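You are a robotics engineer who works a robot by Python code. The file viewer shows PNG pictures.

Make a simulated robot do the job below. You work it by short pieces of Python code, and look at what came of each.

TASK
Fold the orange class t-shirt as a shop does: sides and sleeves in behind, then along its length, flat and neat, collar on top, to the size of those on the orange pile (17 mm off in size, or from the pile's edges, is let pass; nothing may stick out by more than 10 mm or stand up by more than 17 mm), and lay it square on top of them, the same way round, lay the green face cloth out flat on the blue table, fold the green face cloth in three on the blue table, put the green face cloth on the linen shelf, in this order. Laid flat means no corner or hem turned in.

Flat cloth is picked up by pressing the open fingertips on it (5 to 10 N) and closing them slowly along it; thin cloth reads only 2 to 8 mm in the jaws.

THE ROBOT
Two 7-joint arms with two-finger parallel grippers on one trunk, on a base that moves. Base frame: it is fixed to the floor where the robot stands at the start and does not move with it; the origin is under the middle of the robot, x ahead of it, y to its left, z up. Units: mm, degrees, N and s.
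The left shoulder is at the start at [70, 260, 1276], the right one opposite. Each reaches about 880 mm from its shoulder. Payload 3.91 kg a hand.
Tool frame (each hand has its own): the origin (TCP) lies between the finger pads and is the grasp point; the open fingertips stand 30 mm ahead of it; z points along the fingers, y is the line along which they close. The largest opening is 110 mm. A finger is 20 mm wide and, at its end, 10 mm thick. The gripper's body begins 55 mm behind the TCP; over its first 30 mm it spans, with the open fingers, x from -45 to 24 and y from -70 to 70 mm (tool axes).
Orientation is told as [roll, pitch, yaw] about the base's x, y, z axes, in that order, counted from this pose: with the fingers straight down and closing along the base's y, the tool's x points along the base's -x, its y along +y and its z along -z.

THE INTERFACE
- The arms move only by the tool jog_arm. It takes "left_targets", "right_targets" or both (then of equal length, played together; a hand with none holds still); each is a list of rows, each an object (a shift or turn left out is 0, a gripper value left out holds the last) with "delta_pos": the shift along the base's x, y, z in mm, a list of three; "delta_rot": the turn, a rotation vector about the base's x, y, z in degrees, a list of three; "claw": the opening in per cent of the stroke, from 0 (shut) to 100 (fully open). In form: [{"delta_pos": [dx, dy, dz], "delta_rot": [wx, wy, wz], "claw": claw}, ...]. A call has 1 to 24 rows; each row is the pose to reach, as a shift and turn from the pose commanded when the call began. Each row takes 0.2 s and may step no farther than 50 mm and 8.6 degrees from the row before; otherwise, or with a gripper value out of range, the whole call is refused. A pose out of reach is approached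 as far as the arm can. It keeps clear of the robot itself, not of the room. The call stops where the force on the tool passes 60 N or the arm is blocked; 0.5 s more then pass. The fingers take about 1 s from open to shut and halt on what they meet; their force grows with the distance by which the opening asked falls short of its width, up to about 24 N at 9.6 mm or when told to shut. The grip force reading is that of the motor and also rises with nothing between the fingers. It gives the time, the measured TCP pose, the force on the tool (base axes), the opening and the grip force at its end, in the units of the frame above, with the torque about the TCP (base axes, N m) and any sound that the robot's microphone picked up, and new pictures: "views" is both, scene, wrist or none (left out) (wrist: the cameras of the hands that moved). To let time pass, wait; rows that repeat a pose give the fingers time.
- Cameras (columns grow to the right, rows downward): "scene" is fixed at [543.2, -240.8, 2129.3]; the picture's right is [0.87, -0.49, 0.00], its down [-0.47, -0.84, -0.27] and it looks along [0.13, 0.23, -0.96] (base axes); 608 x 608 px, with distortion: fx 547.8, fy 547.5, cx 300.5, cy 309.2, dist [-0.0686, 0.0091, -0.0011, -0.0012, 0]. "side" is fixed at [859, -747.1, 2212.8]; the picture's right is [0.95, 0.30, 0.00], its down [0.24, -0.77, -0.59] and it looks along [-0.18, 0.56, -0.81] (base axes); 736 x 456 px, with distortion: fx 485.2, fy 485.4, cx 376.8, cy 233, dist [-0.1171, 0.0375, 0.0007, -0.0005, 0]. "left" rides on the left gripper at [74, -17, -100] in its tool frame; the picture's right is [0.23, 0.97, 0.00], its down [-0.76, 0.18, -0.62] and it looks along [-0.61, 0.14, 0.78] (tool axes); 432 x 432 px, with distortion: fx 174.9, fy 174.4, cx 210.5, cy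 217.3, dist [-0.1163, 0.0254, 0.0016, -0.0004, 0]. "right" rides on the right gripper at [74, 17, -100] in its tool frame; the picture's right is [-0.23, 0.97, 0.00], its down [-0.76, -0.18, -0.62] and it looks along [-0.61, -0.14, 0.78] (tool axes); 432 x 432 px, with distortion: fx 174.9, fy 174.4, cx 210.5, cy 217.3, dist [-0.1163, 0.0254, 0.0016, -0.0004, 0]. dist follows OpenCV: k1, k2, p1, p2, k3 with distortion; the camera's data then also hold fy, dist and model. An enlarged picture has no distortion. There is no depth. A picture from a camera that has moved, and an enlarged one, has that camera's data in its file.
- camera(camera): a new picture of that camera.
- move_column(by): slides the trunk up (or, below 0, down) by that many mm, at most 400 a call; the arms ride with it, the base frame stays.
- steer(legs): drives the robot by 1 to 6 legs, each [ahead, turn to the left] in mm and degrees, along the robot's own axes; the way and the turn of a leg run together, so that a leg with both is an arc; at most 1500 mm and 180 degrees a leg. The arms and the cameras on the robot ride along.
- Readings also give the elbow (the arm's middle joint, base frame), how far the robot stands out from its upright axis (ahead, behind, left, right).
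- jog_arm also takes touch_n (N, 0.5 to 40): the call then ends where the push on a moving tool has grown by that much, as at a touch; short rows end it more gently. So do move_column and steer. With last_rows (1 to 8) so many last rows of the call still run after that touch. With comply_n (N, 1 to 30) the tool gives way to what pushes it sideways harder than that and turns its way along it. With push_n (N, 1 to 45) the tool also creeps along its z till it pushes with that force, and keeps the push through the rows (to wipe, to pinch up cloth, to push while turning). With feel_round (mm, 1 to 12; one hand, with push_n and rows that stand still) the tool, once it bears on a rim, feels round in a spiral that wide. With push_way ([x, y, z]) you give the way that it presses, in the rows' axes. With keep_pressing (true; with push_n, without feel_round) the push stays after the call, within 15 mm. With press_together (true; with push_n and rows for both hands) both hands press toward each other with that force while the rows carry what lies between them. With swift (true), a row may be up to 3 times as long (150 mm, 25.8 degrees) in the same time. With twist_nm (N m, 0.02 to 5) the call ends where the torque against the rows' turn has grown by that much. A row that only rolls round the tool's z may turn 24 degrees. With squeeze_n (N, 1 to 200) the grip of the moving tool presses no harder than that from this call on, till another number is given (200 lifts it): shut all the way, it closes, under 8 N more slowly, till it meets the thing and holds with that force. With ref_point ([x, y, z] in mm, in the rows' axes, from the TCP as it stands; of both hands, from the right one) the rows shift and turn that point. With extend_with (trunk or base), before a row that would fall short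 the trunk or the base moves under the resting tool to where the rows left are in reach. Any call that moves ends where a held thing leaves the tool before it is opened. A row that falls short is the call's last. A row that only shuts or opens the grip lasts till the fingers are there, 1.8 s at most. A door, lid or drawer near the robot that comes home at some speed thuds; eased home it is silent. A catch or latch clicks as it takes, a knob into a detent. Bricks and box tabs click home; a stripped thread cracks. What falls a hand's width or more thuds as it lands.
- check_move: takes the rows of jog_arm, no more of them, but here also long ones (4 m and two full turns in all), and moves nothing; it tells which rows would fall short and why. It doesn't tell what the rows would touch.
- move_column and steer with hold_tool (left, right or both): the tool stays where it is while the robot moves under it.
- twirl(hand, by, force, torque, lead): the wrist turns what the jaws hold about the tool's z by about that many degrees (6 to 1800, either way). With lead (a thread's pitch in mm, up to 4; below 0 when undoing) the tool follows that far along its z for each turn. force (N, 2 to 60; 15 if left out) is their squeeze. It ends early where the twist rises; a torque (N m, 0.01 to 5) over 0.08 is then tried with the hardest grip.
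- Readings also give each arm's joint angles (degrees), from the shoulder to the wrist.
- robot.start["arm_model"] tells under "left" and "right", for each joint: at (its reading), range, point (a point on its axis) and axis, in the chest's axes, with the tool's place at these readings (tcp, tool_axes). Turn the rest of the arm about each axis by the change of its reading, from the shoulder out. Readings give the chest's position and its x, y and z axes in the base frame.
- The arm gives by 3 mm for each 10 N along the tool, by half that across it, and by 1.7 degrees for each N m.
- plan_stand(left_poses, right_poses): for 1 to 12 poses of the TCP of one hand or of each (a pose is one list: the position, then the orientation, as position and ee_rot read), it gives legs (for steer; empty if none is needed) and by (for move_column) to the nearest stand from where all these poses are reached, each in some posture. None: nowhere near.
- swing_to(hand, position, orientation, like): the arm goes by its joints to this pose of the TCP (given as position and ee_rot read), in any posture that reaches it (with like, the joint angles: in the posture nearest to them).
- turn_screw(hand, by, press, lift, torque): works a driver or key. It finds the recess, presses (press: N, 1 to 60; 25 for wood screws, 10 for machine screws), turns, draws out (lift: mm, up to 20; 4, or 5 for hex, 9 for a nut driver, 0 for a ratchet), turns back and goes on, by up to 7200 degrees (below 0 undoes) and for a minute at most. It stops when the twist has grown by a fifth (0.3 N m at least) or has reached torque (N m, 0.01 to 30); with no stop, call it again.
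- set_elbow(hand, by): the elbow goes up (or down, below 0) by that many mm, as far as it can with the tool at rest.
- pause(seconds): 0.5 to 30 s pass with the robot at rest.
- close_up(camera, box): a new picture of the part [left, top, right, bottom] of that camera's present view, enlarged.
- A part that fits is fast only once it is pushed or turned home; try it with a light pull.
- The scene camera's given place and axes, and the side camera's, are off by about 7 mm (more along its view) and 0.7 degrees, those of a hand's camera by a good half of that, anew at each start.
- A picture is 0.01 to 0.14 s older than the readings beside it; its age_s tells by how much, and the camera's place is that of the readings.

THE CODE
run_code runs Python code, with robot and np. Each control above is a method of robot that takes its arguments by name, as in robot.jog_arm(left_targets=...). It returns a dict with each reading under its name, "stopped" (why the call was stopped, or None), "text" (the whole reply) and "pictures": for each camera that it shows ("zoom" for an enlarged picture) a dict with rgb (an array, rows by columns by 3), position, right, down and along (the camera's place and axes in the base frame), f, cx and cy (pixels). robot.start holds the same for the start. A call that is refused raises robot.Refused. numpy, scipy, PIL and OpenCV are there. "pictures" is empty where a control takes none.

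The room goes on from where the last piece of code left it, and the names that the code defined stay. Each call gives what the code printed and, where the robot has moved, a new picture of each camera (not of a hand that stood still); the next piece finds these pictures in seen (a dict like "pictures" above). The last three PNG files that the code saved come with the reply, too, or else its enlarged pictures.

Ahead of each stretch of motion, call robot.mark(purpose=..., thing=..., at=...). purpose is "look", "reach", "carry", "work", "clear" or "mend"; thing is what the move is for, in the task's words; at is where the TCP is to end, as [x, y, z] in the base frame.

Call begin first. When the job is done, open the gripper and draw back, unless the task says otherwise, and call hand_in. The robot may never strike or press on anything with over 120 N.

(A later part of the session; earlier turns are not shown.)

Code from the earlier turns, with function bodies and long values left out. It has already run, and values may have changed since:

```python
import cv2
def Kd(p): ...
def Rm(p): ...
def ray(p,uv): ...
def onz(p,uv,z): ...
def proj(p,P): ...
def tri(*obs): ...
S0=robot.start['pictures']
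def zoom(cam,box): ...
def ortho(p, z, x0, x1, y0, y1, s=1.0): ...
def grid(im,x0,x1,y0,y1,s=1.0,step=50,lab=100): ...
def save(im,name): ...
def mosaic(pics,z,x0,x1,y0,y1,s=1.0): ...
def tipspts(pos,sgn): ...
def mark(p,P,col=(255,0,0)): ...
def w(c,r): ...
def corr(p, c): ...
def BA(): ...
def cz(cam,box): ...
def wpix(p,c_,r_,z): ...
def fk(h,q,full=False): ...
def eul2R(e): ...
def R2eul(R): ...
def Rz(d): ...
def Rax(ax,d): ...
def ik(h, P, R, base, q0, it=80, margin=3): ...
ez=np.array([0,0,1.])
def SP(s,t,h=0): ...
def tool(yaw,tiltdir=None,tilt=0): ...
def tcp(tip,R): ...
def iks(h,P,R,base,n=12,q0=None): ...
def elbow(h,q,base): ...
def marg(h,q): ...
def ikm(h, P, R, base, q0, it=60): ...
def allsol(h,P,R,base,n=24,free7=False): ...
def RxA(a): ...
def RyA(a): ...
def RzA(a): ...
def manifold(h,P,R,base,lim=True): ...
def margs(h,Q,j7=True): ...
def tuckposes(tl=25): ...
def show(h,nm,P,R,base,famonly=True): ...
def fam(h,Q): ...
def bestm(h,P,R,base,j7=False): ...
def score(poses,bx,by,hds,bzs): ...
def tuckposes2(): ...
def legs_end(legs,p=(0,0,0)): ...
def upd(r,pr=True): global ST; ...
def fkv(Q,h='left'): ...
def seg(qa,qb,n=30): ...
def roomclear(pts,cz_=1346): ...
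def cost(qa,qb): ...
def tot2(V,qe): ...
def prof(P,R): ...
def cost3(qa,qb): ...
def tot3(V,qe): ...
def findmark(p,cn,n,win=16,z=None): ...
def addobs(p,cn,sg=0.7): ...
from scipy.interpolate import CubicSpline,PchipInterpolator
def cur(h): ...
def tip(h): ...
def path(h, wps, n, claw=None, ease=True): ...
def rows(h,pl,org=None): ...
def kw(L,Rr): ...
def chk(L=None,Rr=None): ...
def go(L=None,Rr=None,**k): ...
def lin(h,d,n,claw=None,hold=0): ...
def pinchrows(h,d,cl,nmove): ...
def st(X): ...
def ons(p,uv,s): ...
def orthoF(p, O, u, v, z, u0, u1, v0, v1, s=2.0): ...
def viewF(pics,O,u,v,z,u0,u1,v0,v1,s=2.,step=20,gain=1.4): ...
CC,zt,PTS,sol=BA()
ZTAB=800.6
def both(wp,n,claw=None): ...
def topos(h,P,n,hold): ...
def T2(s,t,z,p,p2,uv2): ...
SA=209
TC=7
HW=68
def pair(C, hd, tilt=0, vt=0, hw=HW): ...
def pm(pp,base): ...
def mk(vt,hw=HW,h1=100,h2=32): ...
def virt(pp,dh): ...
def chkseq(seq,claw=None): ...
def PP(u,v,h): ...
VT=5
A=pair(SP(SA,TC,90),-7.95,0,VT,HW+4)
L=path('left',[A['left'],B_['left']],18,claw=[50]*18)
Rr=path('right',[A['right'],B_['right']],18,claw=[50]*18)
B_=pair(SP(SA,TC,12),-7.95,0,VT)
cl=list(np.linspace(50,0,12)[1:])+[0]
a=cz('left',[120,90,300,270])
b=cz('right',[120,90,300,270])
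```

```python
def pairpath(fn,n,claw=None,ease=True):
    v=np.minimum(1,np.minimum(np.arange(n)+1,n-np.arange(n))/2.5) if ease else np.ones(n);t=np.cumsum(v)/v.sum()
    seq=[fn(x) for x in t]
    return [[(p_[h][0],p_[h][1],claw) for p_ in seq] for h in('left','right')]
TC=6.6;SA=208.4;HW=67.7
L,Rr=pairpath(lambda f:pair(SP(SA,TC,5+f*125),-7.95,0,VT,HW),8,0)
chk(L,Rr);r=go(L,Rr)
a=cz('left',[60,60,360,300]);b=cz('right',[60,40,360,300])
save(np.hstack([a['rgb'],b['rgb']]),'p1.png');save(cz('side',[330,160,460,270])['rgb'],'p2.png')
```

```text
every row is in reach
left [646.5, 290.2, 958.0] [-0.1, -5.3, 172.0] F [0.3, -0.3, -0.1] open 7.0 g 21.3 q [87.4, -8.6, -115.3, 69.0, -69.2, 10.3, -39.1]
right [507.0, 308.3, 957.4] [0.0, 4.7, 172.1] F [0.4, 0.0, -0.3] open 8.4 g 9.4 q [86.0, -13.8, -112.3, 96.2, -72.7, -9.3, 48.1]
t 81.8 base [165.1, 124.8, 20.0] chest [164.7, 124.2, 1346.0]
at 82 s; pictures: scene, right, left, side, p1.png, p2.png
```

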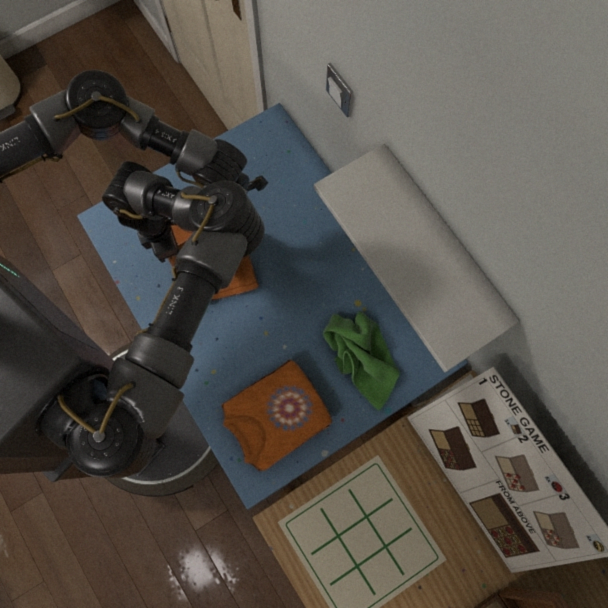

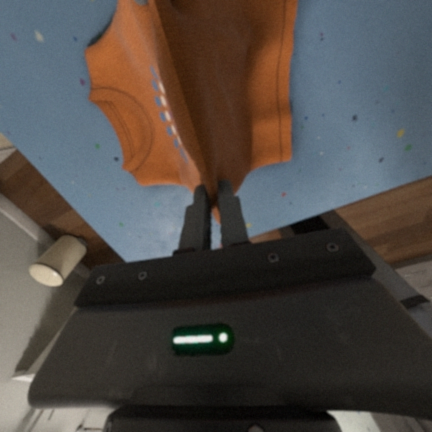

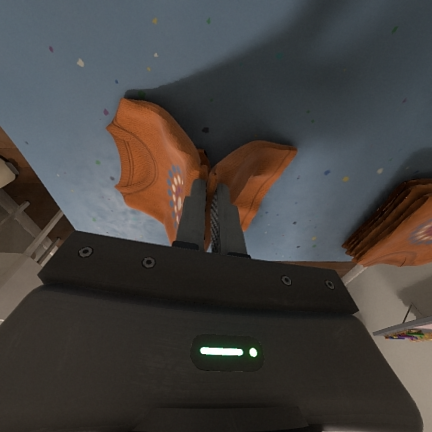

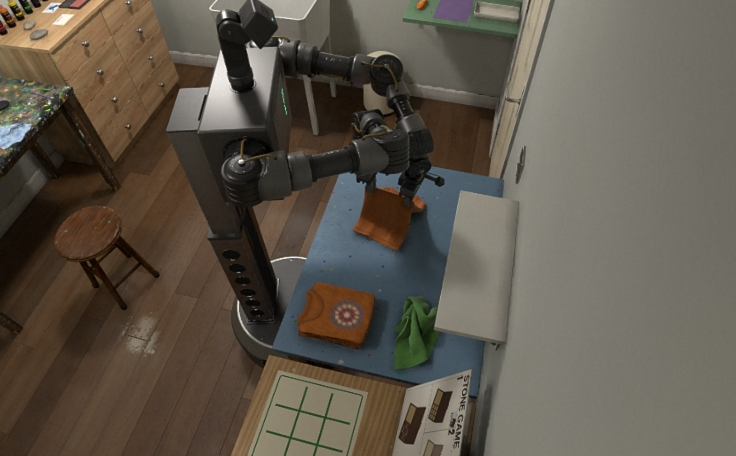

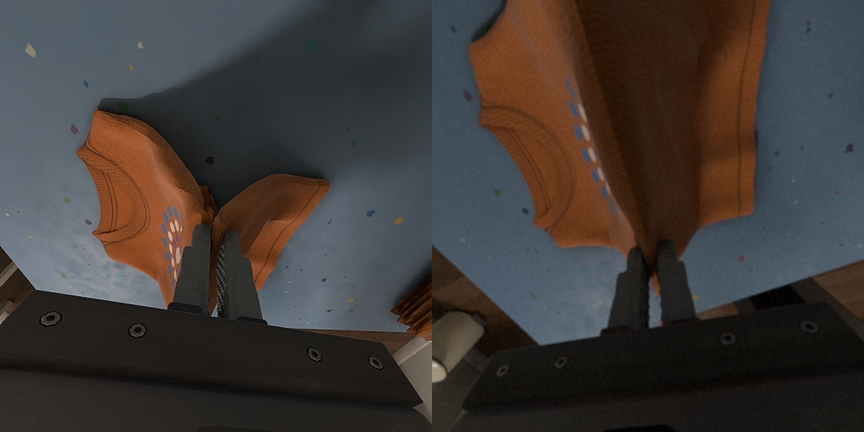

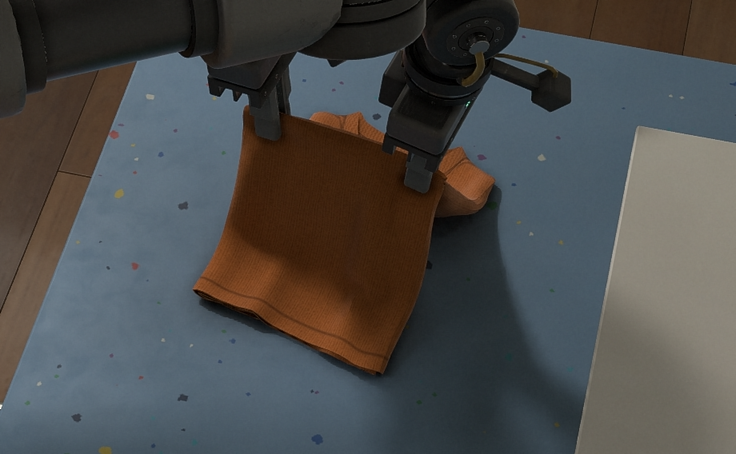

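```python
L,Rr=pairpath(lambda f:pair(SP(SA,TC,128+f*157),-7.95,0,VT,HW),11,0)
chk(L,Rr);r=go(L,Rr)
a=cz('left',[100,80,320,300]);b=cz('right',[80,20,340,280])
save(np.clip(np.hstack([a['rgb'],b['rgb']])*1.4,0,255).astype(np.uint8),'p1.png');save(np.clip(cz('side',[330,140,460,250])['rgb']*1.4,0,255).astype(np.uint8),'p2.png')
```

```text
every row is in reach
left [645.9, 289.0, 1115.3] [0.1, -4.9, 171.9] F [0.3, 0.0, -0.2] open 7.0 g 21.6 q [108.7, -6.7, -114.7, 82.0, -68.3, 26.4, -30.0]
right [506.8, 309.2, 1115.9] [0.1, 5.2, 172.2] F [0.1, -0.3, -0.5] open 8.4 g 10.0 q [111.0, -12.6, -105.1, 107.5, -69.7, 11.0, 57.4]
t 85.2 base [165.1, 124.8, 20.0] chest [164.6, 124.2, 1345.8]
at 86 s; pictures: scene, right, left, side, p1.png, p2.png
```

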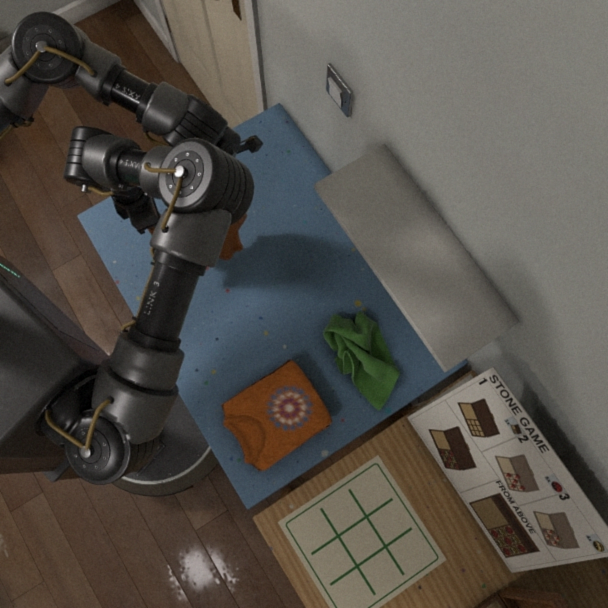

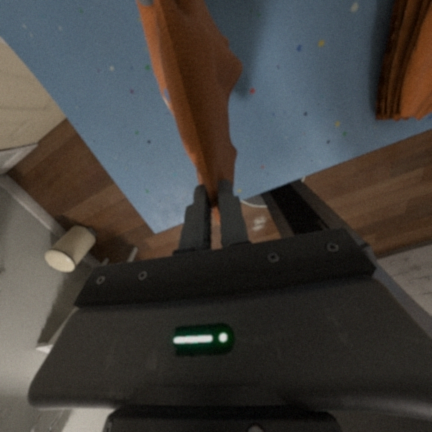

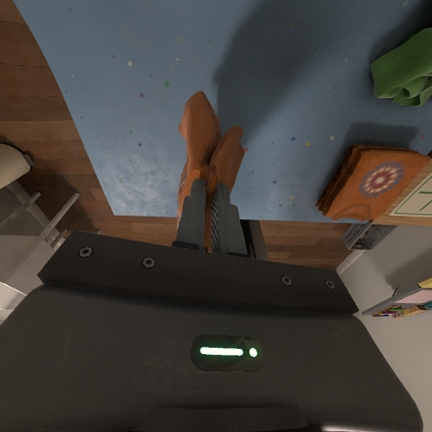

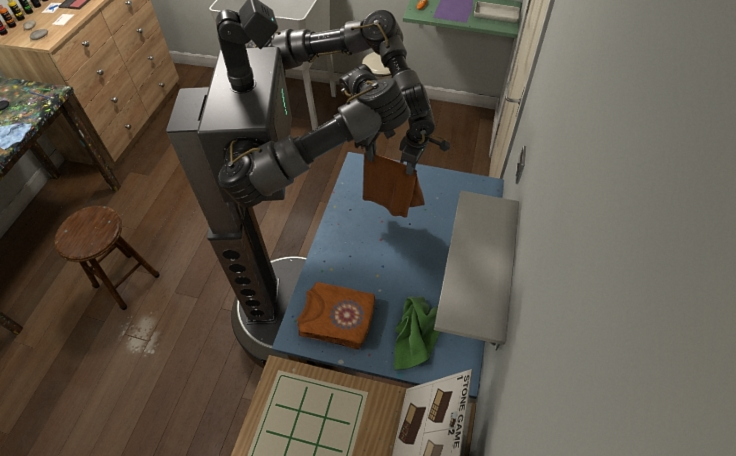

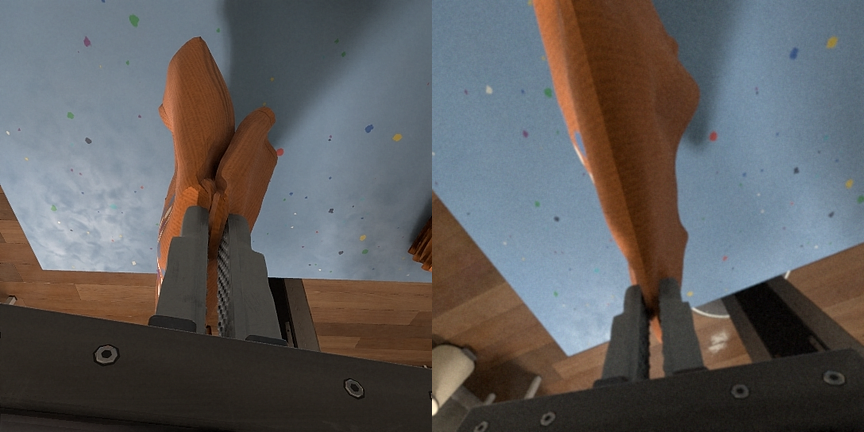

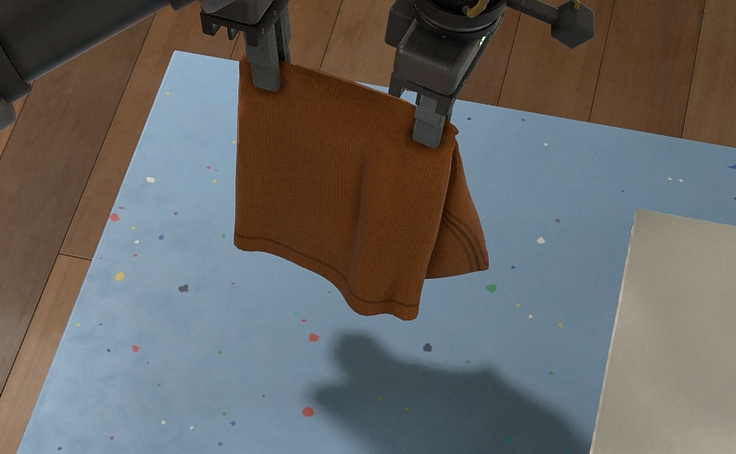

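```python
D=cz('side',[355,150,435,225]);save(np.clip(D['rgb']*1.8,0,255).astype(np.uint8),'p1.png')
Lz=cz('left',[160,80,270,190]);save(np.clip(cv2.resize(Lz['rgb'],(800,800))*1.5,0,255).astype(np.uint8),'p2.png')
Sz=cz('scene',[190,195,270,275]);save(np.clip(Sz['rgb']*1.8,0,255).astype(np.uint8),'p3.png')
D0=cz('side',[330,140,460,250]);L0=cz('left',[100,80,320,300])
for uv1,uv2 in (((488,268),(198,38)),((416,318),(268,108))):
    X,e=tri((D0,uv1),(L0,uv2));print(st(X),e)
print(ons(D0,(235,245),195),ons(D0,(240,62),208),ons(D0,(457,130),208))
```

```text
[235.4 126.7 116.7] [0.9, 0.9]
[166.   91.6 109.5] [0.6, 0.6]
[195.  -90.4  77.7] [208.  -87.6 290.2] [208.   97.1 297.6]
at 86 s; pictures: p1.png, p2.png, p3.png
```

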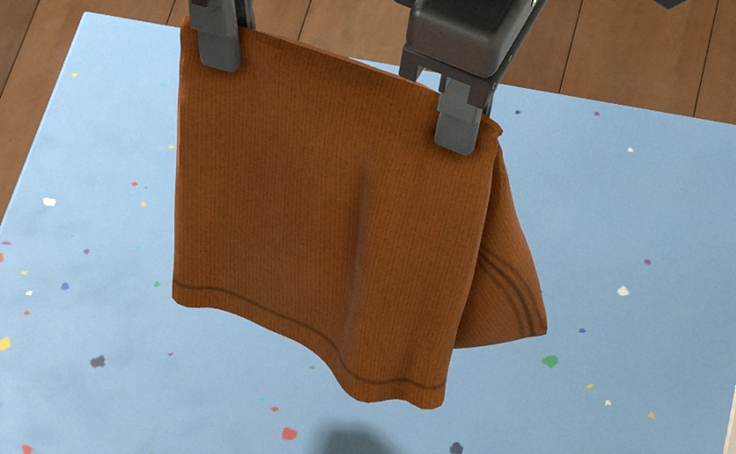

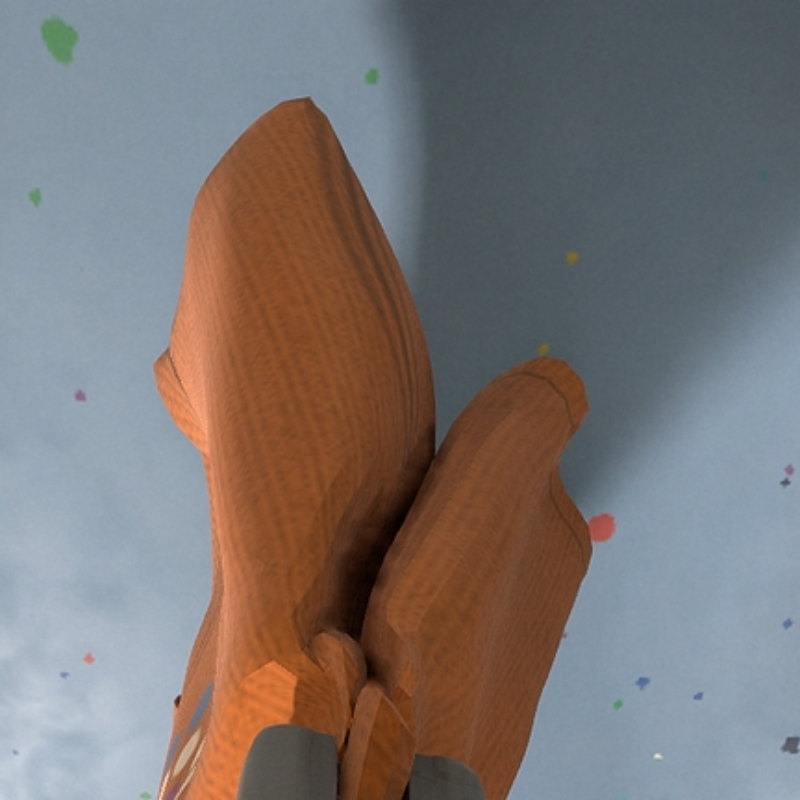

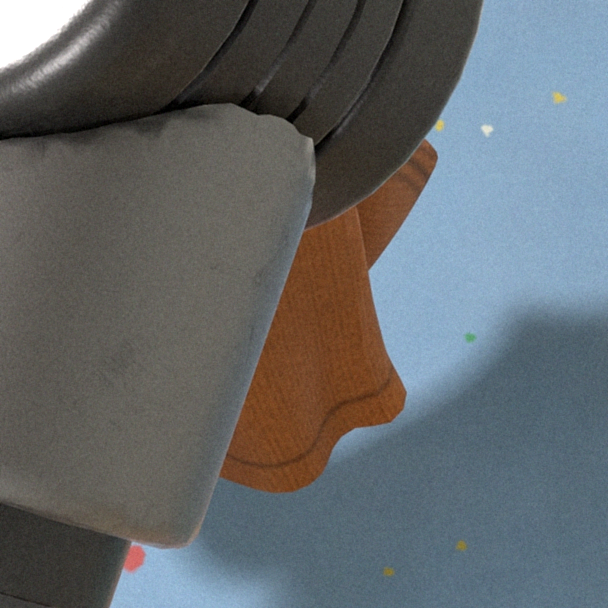

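```python
for s in (215,225,235,245): print(s,ons(D0,(235,245),s),ons(D0,(237,160),s))
Rz_=cz('right',[130,0,290,230]);save(np.clip(cv2.resize(Rz_['rgb'],(800,800))*1.6,0,255).astype(np.uint8),'p1.png')
Lz2=cz('left',[150,150,260,260]);save(np.clip(cv2.resize(Lz2['rgb'],(800,800))*1.6,0,255).astype(np.uint8),'p2.png')
Sz=cz('scene',[120,170,280,290]);save(np.clip(Sz['rgb']*1.8,0,255).astype(np.uint8),'p3.png')
```

```text
215 [ 215.  -101.    50.5] [215.  -96.5 164.6]
225 [ 225.  -106.3   37. ] [ 225.  -101.7  152.2]
235 [ 235.  -111.5   23.4] [ 235.  -106.9  139.7]
245 [ 245.  -116.8    9.8] [ 245.  -112.2  127.3]
at 86 s; pictures: p1.png, p2.png, p3.png
```

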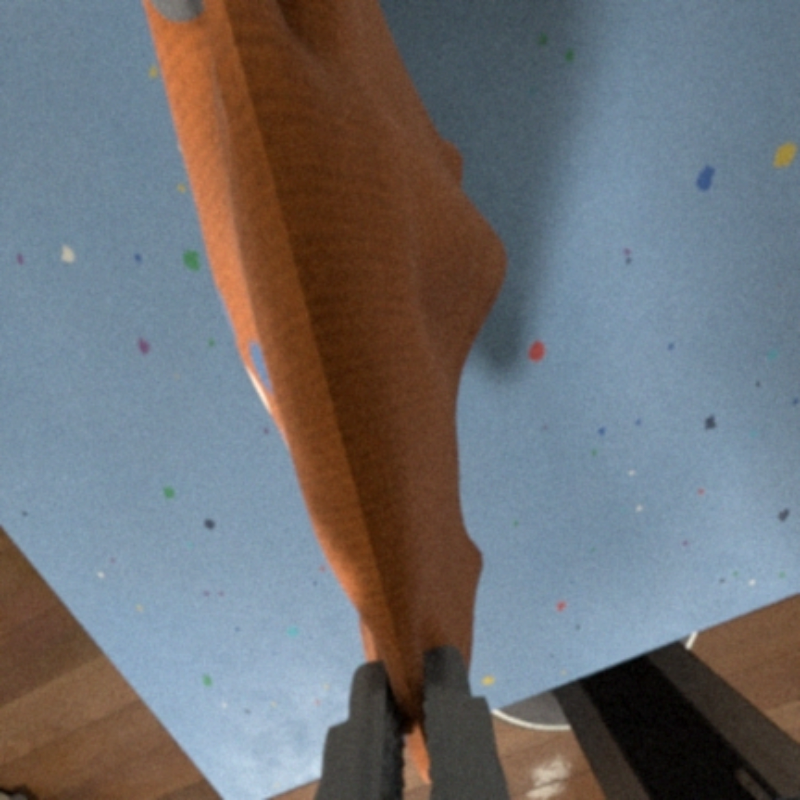

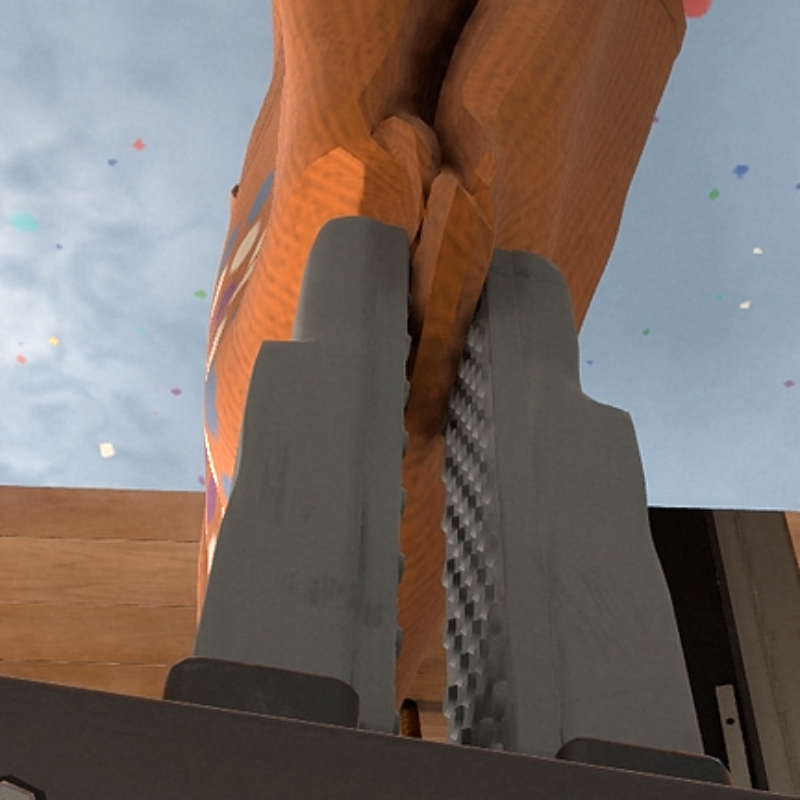

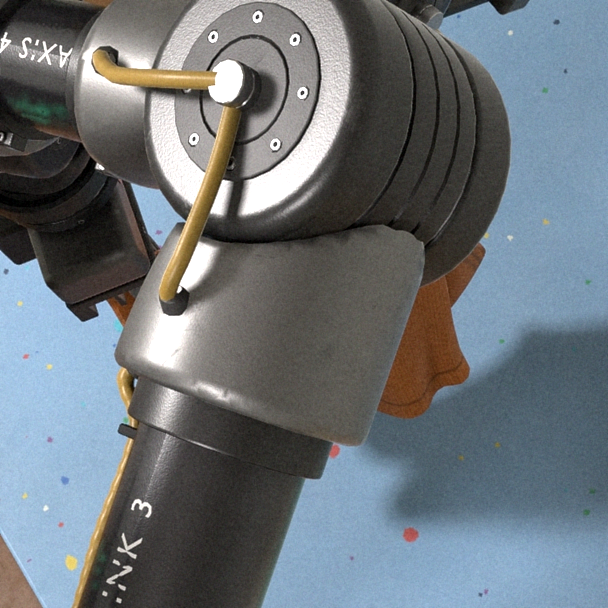

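```python
sdC=corr(S0['side'],CC['side']);scC=corr(S0['scene'],CC['scene'])
print('stool feet',onz(sdC,(124,309),0),onz(sdC,(158,276),0),'seat',onz(sdC,(88,235),450),onz(sdC,(88,235),550))
print('white stand feet',onz(sdC,(316,135),0),'bin',onz(sdC,(380,112),0))
def unit(d): return np.array([np.cos(np.radians(d)),np.sin(np.radians(d)),0])
def hold2(Cs,Ch,tilt,yawL,yawR,ldir):
    out={}
    for h,C,yw in (('left',Ch,yawL),('right',Cs,yawR)):
        R=tool(yw,ldir,tilt);out[h]=(tcp(C,R),R)
    return out
def pm2(pp,base): return [int(bestm(h,*pp[h],base,False)[0]) for h in('left','right')]
AX=98.;ax=unit(AX);ld=unit(AX-90)
Fs=np.array([725,125,800.6]);Fh=Fs+393*ax
print(Fh,'near sleeve tip',Fs+73*ax-352*ld,'near hem',Fh+14*ax-258*ld)
for base in [(0,230,8,1346),(30,230,8,1346),(30,230,8,1250),(60,230,8,1250),(60,200,12,1250),(30,180,15,1250)]:
    print(base,[pm2(hold2(Fs+d*ld+h*ez,Fh+d*ld+h*ez,tl,AX,AX,ld),base) for d,h,tl in ((-350,355,15),(-350,355,0),(-250,250,10),(-130,130,0),(-15,15,0),(-15,15,-10))],
      'Y5',pm2(hold2(Fs+75*ax-325*ld,Fh-240*ld,0,AX,AX,ld),base),pm2(hold2(Fs+75*ax-30*ld+20*ez,Fh-125*ld+20*ez,0,AX,AX,ld),base))
```

```text
stool feet [-724.1  -85.6    0. ] [-657.7  146.     0. ] seat [-795.2   50.8  450. ] [-701.7    5.5  550. ]
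white stand feet [-241.9 1417.8    0. ] bin [  94.4 1766.8    0. ]
[670.3 514.2 800.6] near sleeve tip [366.3 148.3 800.6] near hem [412.9 492.1 800.6]
(0, 230, 8, 1346) [[-1, -1], [2, 1], [21, 21], [24, 23], [-1, -1], [21, 22]] Y5 [28, 24] [27, -1]
(30, 230, 8, 1346) [[7, 6], [-1, -1], [18, 18], [24, 24], [0, 1], [31, 32]] Y5 [26, 22] [28, 4]
(30, 230, 8, 1250) [[-1, -1], [1, 1], [19, 20], [22, 19], [22, 22], [27, 28]] Y5 [21, 16] [25, 22]
(60, 230, 8, 1250) [[5, 5], [-1, -1], [17, 17], [20, 20], [24, 24], [27, 27]] Y5 [23, 13] [22, 23]
(60, 200, 12, 1250) [[9, 4], [-1, -1], [18, 10], [22, 23], [23, 24], [28, 27]] Y5 [23, 12] [24, 24]
(30, 180, 15, 1250) [[14, 8], [7, -1], [19, 18], [22, 21], [-1, 22], [27, 27]] Y5 [23, 19] [24, 22]
at 86 s; pictures: none, as the robot has not moved
```

```python
bc=np.array([164.7,124.2,0]);f20=unit(20);l20=unit(110)
def RB(dx,dy,h): return bc+dx*f20+dy*l20+ez*(ZTAB+h)
base=(164.7,124.2,20,1346)
for dy in (0,-40,-80):
    print(dy,[pm(pair(RB(dx,dy,h),110,tl,VT),base) for dx,h,tl in ((380,230,8),(470,120,10),(570,16,15))],
     'Rpinch',[int(bestm('right',tcp(RB(370,dy+85,0),tool(y)),tool(y),base,True)[0]) for y in (20,200)],'Lpinch',[int(bestm('left',tcp(RB(440,dy+75,0),tool(y)),tool(y),base,True)[0]) for y in (20,200)])
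C0=SP(SA,TC,285)
def fn(f):
    return pair(C0+(RB(378,-45,232)-C0)*f**1.5,-7.95+f*117.95,8*f,VT,HW)
L,Rr=pairpath(fn,22,0);chk(L,Rr)
for y in (20,200):
    R=tool(y);show('right','pinch %d'%y,tcp(RB(370,40,0),R),R,base);show('left','pinch %d'%y,tcp(RB(440,30,0),R),R,base)
    R=tool(y+90);show('right','hang',tcp(RB(460,-197,355),R),R,base);R=tool(y-90);show('left','hang',tcp(RB(460,197,355),R),R,base)
```

```text
0 [[23, 23], [27, 27], [-1, -1]] Rpinch [10, 10] Lpinch [10, 25]
-40 [[27, 19], [25, 26], [-1, 8]] Rpinch [12, 14] Lpinch [11, 23]
-80 [[23, 17], [20, 24], [-1, 16]] Rpinch [11, 18] Lpinch [13, 18]
every row is in reach
   right pinch 20 m13 [10, -9, -46, 89, 4, -102, 42] j7 range -171 171 elb [371.   7. 984.]
   left pinch 20 m12 [17, -5, -45, 84, 41, -103, 5] j7 range -25 170 elb [284. 384. 994.]
   right hang m22 [126, 26, -122, 120, -62, 21, 90] j7 range 87 92 elb [ 645. -129. 1539.]
   left hang m22 [126, 26, -122, 120, -62, 21, 90] j7 range 87 92 elb [ 370.  626. 1539.]
   right pinch 200 m14 [65, -8, -111, 81, -70, -22, 0] j7 range -170 20 elb [ 602.   94. 1179.]
   left pinch 200 m22 [73, -1, -119, 81, -59, -13, -8] j7 range -25 170 elb [ 487.  485. 1220.]
   right hang m22 [126, 26, -122, 120, -62, 21, -90] j7 range -92 -87 elb [ 645. -129. 1539.]
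   left hang m22 [126, 26, -122, 120, -62, 21, -90] j7 range -92 -87 elb [ 370.  626. 1539.]
at 86 s; pictures: scene, side
```

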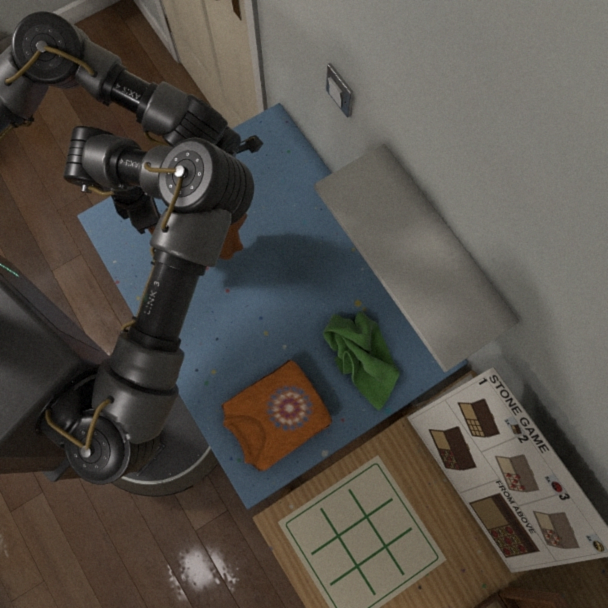

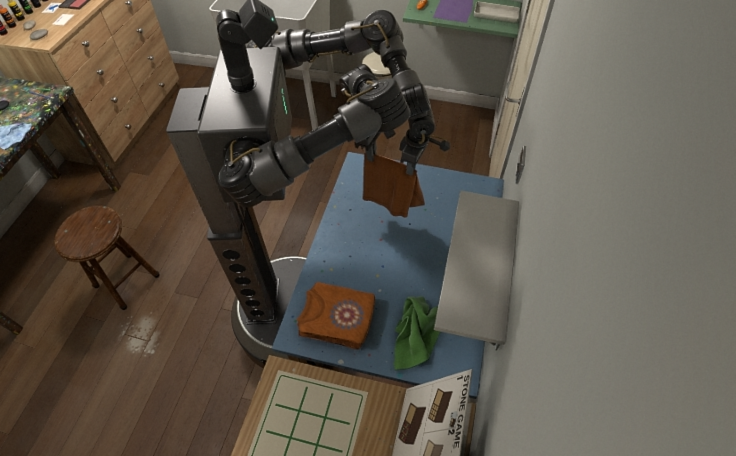

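```python
robot.mark(purpose='mend',thing='orange class t-shirt, sleeve swung out at one shoulder',at=pair(RB(560,-45,16),110)['left'][0].tolist())
r=go(L,Rr)
save(np.clip(cz('side',[310,160,440,280])['rgb']*1.5,0,255).astype(np.uint8),'p1.png')
a=cz('left',[110,70,310,270]);b=cz('right',[80,20,340,280])
save(np.clip(np.hstack([a['rgb'],b['rgb']])*1.4,0,255).astype(np.uint8),'p2.png')
save(np.clip(cz('scene',[130,190,290,350])['rgb']*1.5,0,255).astype(np.uint8),'p3.png')
def fn(f):
    return pair(RB(378+f*187,-45,232-f*216),110,8,VT,HW)
L,Rr=pairpath(fn,14,0);chk(L,Rr)
```

```text
left [514.4, 278.8, 1061.8] [-7.9, -4.9, -69.1] F [0.1, -0.4, -0.3] open 6.7 g 21.1 q [97.8, 6.5, -104.8, 115.2, -67.0, 7.0, 108.8]
right [563.1, 145.9, 1061.7] [-7.8, 5.1, -71.2] F [0.1, 0.0, 0.0] open 8.1 g 8.4 q [104.4, 18.7, -115.7, 125.3, -58.2, 5.7, -75.2]
t 90.8 base [165.1, 124.9, 20.0] chest [164.7, 124.1, 1345.7]
every row is in reach
at 91 s; pictures: scene, right, left, side, p1.png, p2.png, p3.png
```

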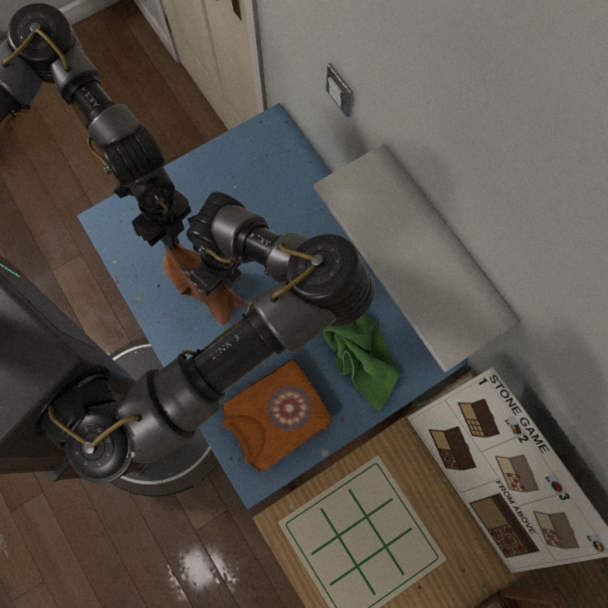

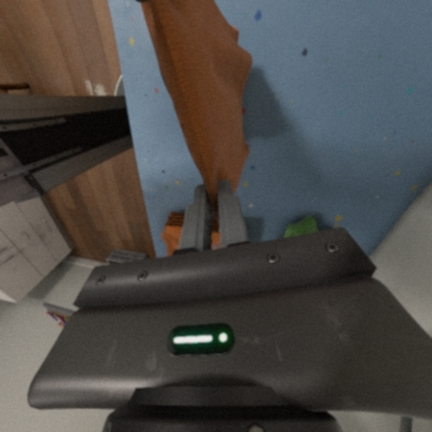

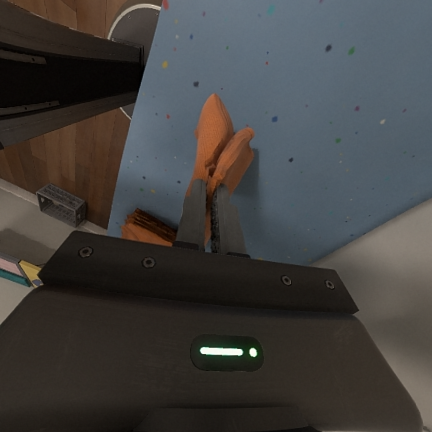

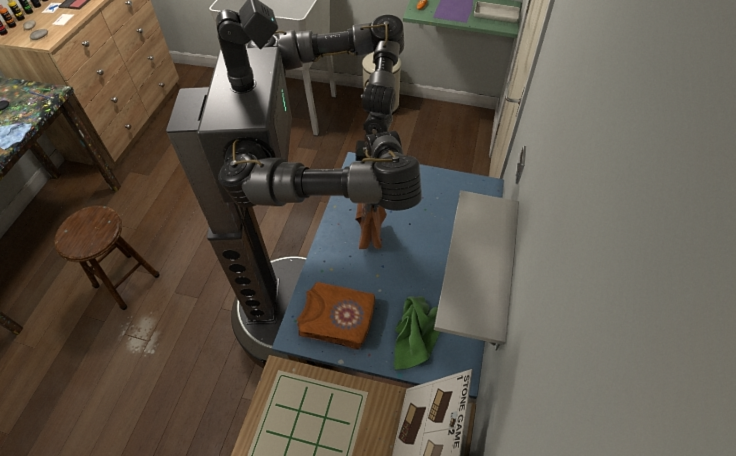

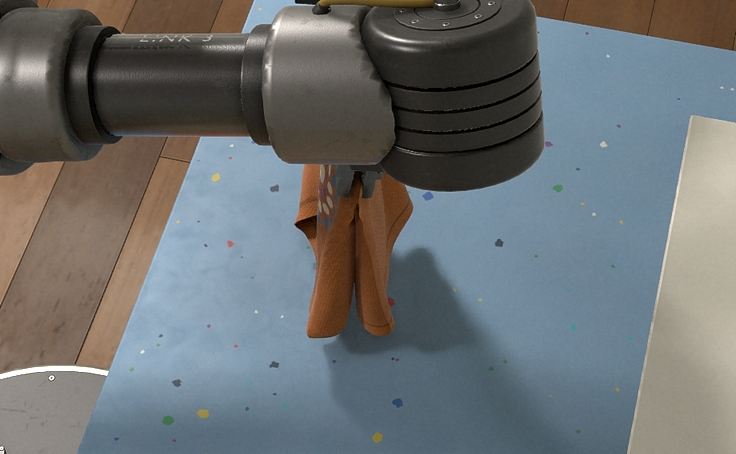

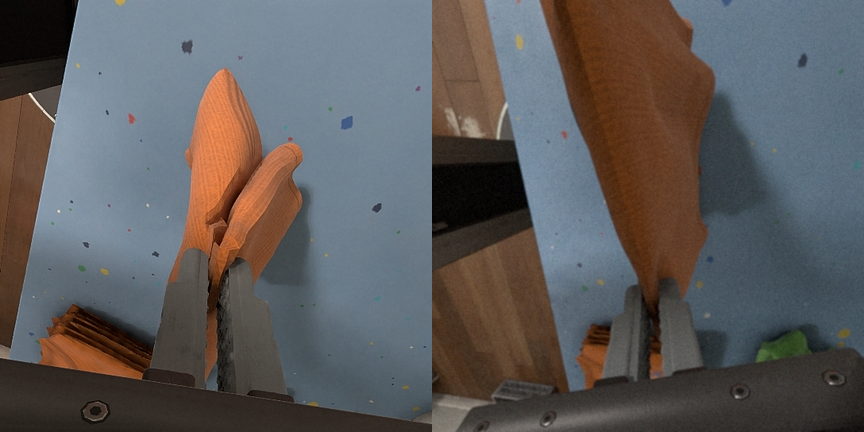

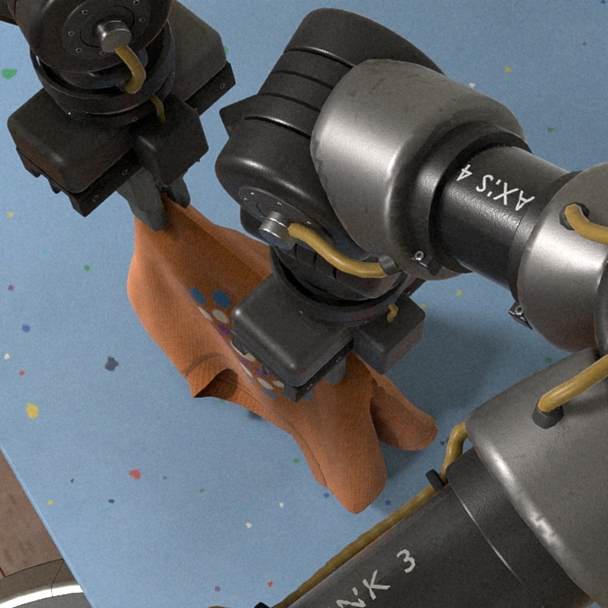

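```python
def fn(f):
    return pair(RB(378+72*f,-45+45*f,232),110-90*f,8*(1-f),VT,HW)
L,Rr=pairpath(fn,16,0);chk(L,Rr);r=go(L,Rr)
L,Rr=pairpath(lambda f:pair(RB(450,0,232-f*72),20,0,VT,HW),9,0);chk(L,Rr);r=go(L,Rr)
save(np.clip(cz('side',[330,160,460,280])['rgb']*1.5,0,255).astype(np.uint8),'p1.png')
a=cz('left',[90,60,330,300]);b=cz('right',[70,0,350,280])
save(np.clip(np.hstack([a['rgb'],b['rgb']])*1.4,0,255).astype(np.uint8),'p2.png')
```

```text
every row is in reach
left [654.1, 301.3, 1062.9] [-0.3, -4.9, -160.0] F [0.1, 0.0, -0.2] open 6.4 g 20.7 q [105.8, -6.7, -123.2, 81.0, -57.8, 25.6, -1.2]
right [521.2, 254.5, 1062.8] [-0.1, 4.8, -159.9] F [0.5, 0.1, -0.5] open 7.8 g 7.9 q [105.0, -5.3, -111.2, 117.9, -65.7, -1.0, 31.2]
t 95.0 base [165.1, 124.9, 20.0] chest [164.8, 123.9, 1345.8]
every row is in reach
left [653.2, 303.2, 989.8] [0.0, -5.3, -159.8] F [0.2, 0.1, 0.5] open 6.4 g 20.6 q [96.5, -7.5, -124.7, 75.7, -57.1, 19.8, -4.6]
right [522.3, 254.4, 990.4] [-0.1, 4.8, -159.8] F [0.3, -0.2, 0.0] open 7.8 g 8.1 q [95.9, -6.8, -117.5, 112.6, -63.7, -9.4, 26.9]
t 97.4 base [165.1, 124.9, 20.0] chest [164.6, 124.3, 1345.6]
at 98 s; pictures: scene, right, left, side, p1.png, p2.png
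```

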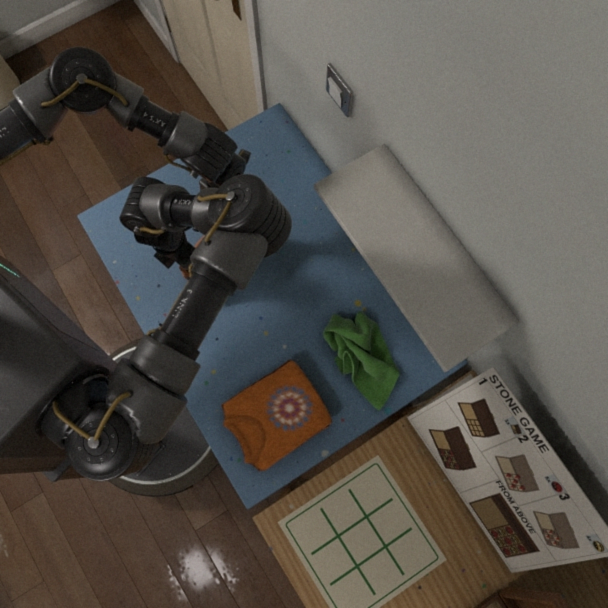

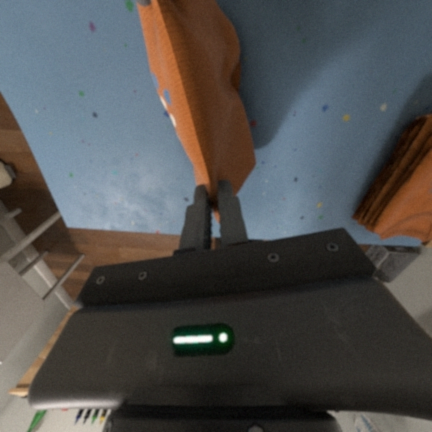

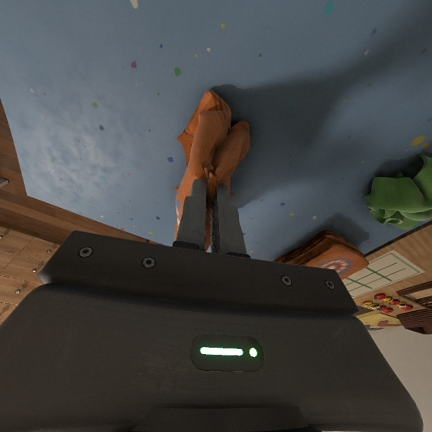

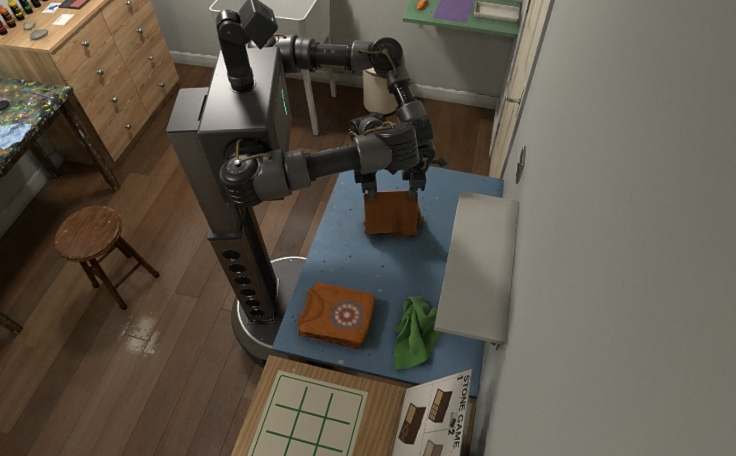

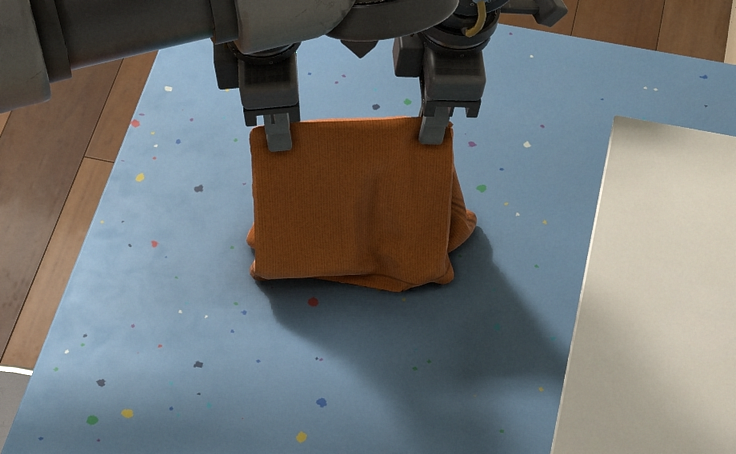

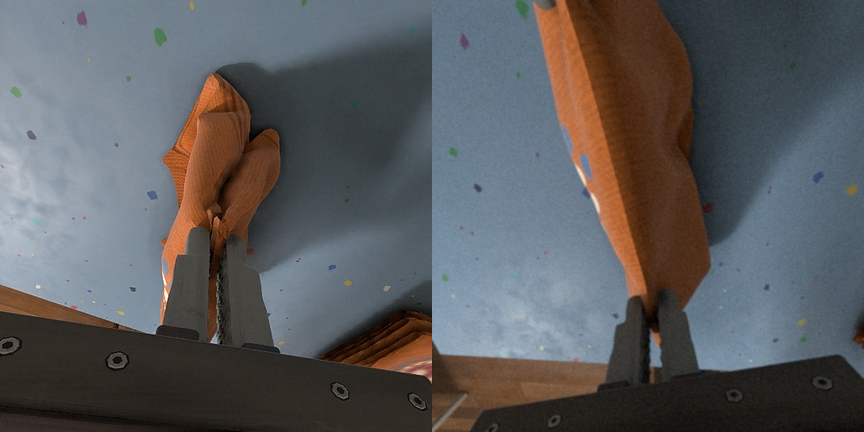

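```python
def wpath(wps,n):
    W=np.array(wps,float);u=np.r_[0,np.cumsum(np.linalg.norm(np.diff(W,axis=0),axis=1))];u/=u[-1];return PchipInterpolator(u,W)
w1=wpath([(0,160),(-18,180),(-35,192)],6)
L,Rr=pairpath(lambda f:pair(RB(450,*w1(f)),20,0,VT,HW),6,0);r=go(L,Rr)
p1=cz('side',[330,160,460,280])['rgb'];l1=cz('left',[110,60,310,260])['rgb']
w1=wpath([(-35,192),(-12,176),(15,150)],6)
L,Rr=pairpath(lambda f:pair(RB(450,*w1(f)),20,0,VT,HW),7,0);r=go(L,Rr)
save(np.clip(np.vstack([p1,cz('side',[330,160,460,280])['rgb']])*1.5,0,255).astype(np.uint8),'p1.png')
a=cz('left',[110,60,310,260]);b=cz('right',[70,0,350,280])
save(np.clip(np.hstack([l1,a['rgb'],b['rgb']])*1.4,0,255).astype(np.uint8),'p2.png')
```

```text
left [666.2, 269.3, 1023.2] [0.4, -5.0, -160.3] F [-0.1, -0.3, -0.1] open 6.4 g 19.8 q [99.3, -11.7, -122.4, 72.3, -59.4, 23.6, -4.0]
right [533.4, 221.2, 1022.7] [0.2, 5.1, -160.2] F [0.4, 0.4, -0.5] open 7.8 g 7.8 q [100.0, -1.6, -115.6, 120.4, -65.3, -8.3, 29.5]
t 99.4 base [165.1, 124.9, 20.0] chest [164.7, 124.1, 1345.6]
left [647.6, 316.2, 980.4] [-0.3, -4.9, -159.6] F [0.0, -0.3, 0.3] open 6.4 g 20.0 q [95.4, -5.7, -124.9, 77.1, -57.1, 17.5, -5.0]
right [516.2, 267.5, 980.2] [0.0, 5.1, -159.9] F [0.6, -0.2, 0.0] open 7.8 g 7.7 q [94.4, -9.2, -118.2, 109.5, -63.5, -9.7, 26.7]
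t 101.4 base [165.1, 124.9, 20.0] chest [164.5, 124.1, 1346.9]
at 102 s; pictures: scene, right, left, side, p1.png, p2.png
```

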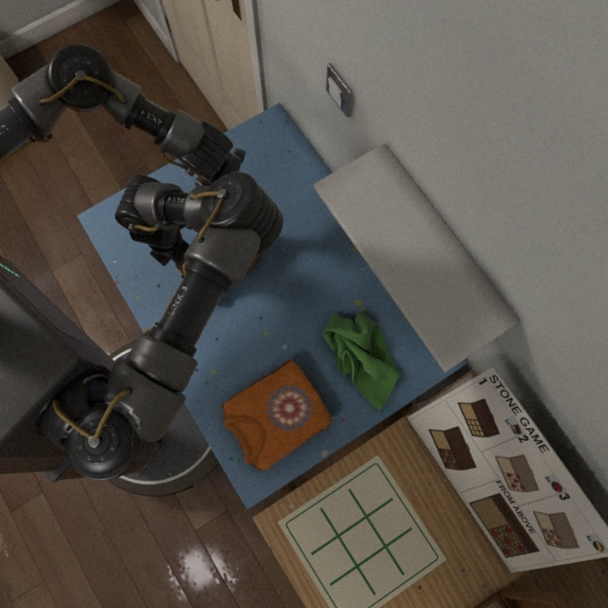

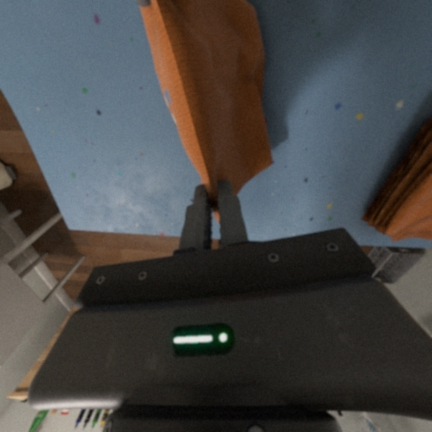

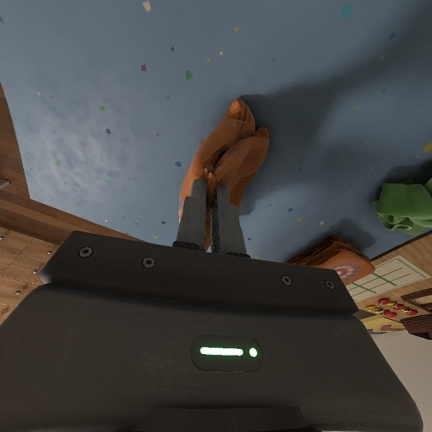

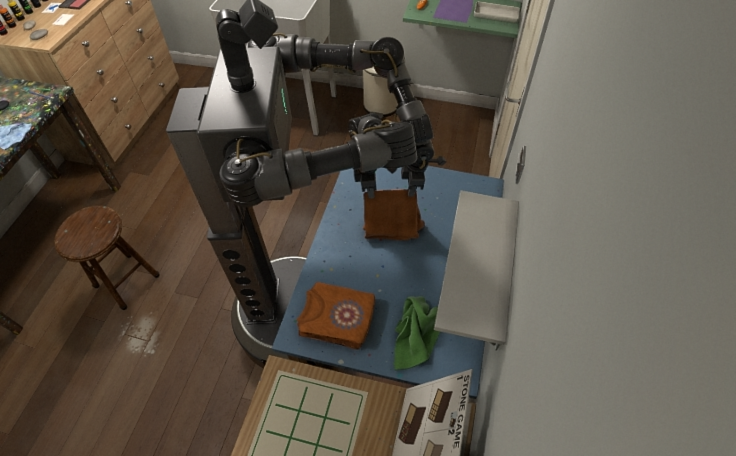

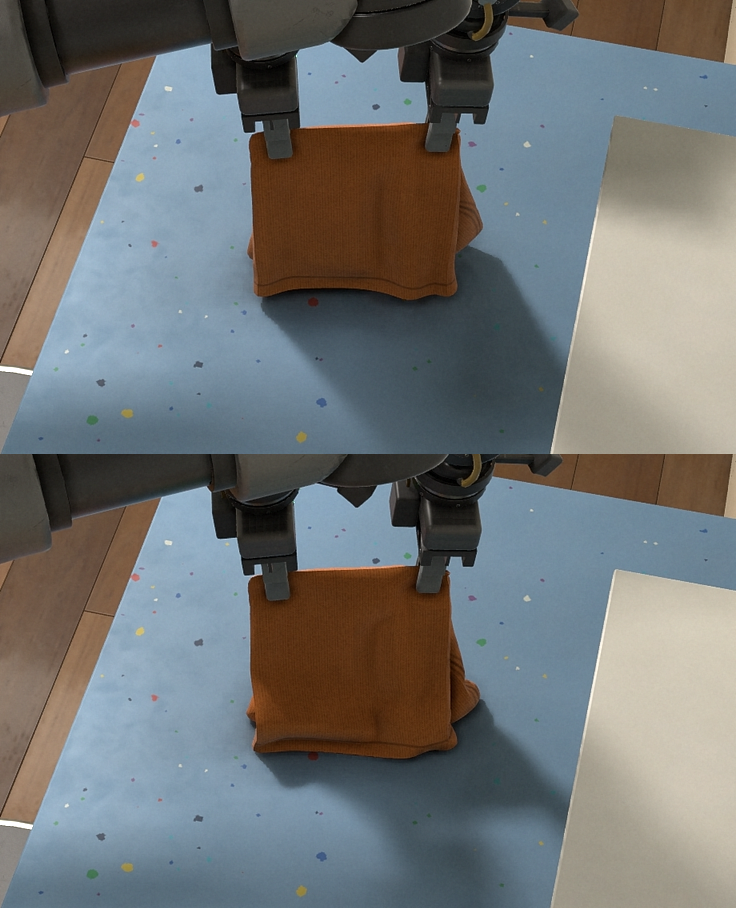

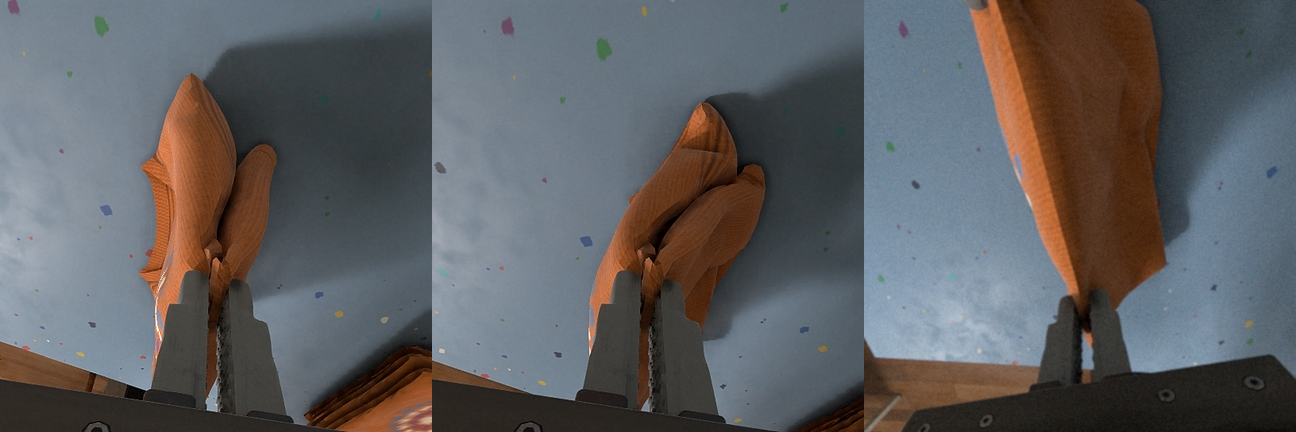

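```python
for dx,y0,y1,hd1 in ((450,95,-95,20),(430,90,-100,25),(420,85,-105,30),(450,80,-110,30)):
    seq=[pair(RB(dx,40,215),20,0,VT,HW),pair(RB(dx,y0,215),20,0,VT,HW)]
    for f in (0.25,0.5,0.75,1): seq.append(pair(RB(dx,y0+(y1-y0)*f,215-197*f),20+(hd1-20)*f,10*f,VT,HW))
    print(dx,y0,y1,hd1);chkseq(seq,0)
```

```text
450 95 -95 20
left hand would fall short: row 5, 6 (row 5: joint 2 at its end (1 is at the shoulder); short by 9.0 mm and 0.0 degrees; no clear posture reaches the last pose from here; it does with the tool turned by [-28.0, -11.0, 3.0] degrees about the base axes; with extend_with the robot looks for a place from which the rows are in reach)
430 90 -100 25
left hand would fall short: row 6 (row 6: joint 2 at its end (1 is at the shoulder); short by 64.0 mm and 2.0 degrees; no clear posture reaches the last pose from here; with extend_with the robot looks for a place from which the rows are in reach)
420 85 -105 30
left hand would fall short: row 6 (row 6: joint 2 at its end (1 is at the shoulder); short by 56.0 mm and 3.0 degrees; no clear posture reaches the last pose from here; with extend_with the robot looks for a place from which the rows are in reach)
450 80 -110 30
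left hand would fall short: row 5, 6 (row 5: joint 2 at its end (1 is at the shoulder); short by 13.0 mm and 1.0 degrees; no clear posture reaches the last pose from here; it does with the tool turned by [-26.0, -15.0, 3.0] degrees about the base axes; with extend_with the robot looks for a place from which the rows are in reach)
at 103 s; pictures: scene, side
```

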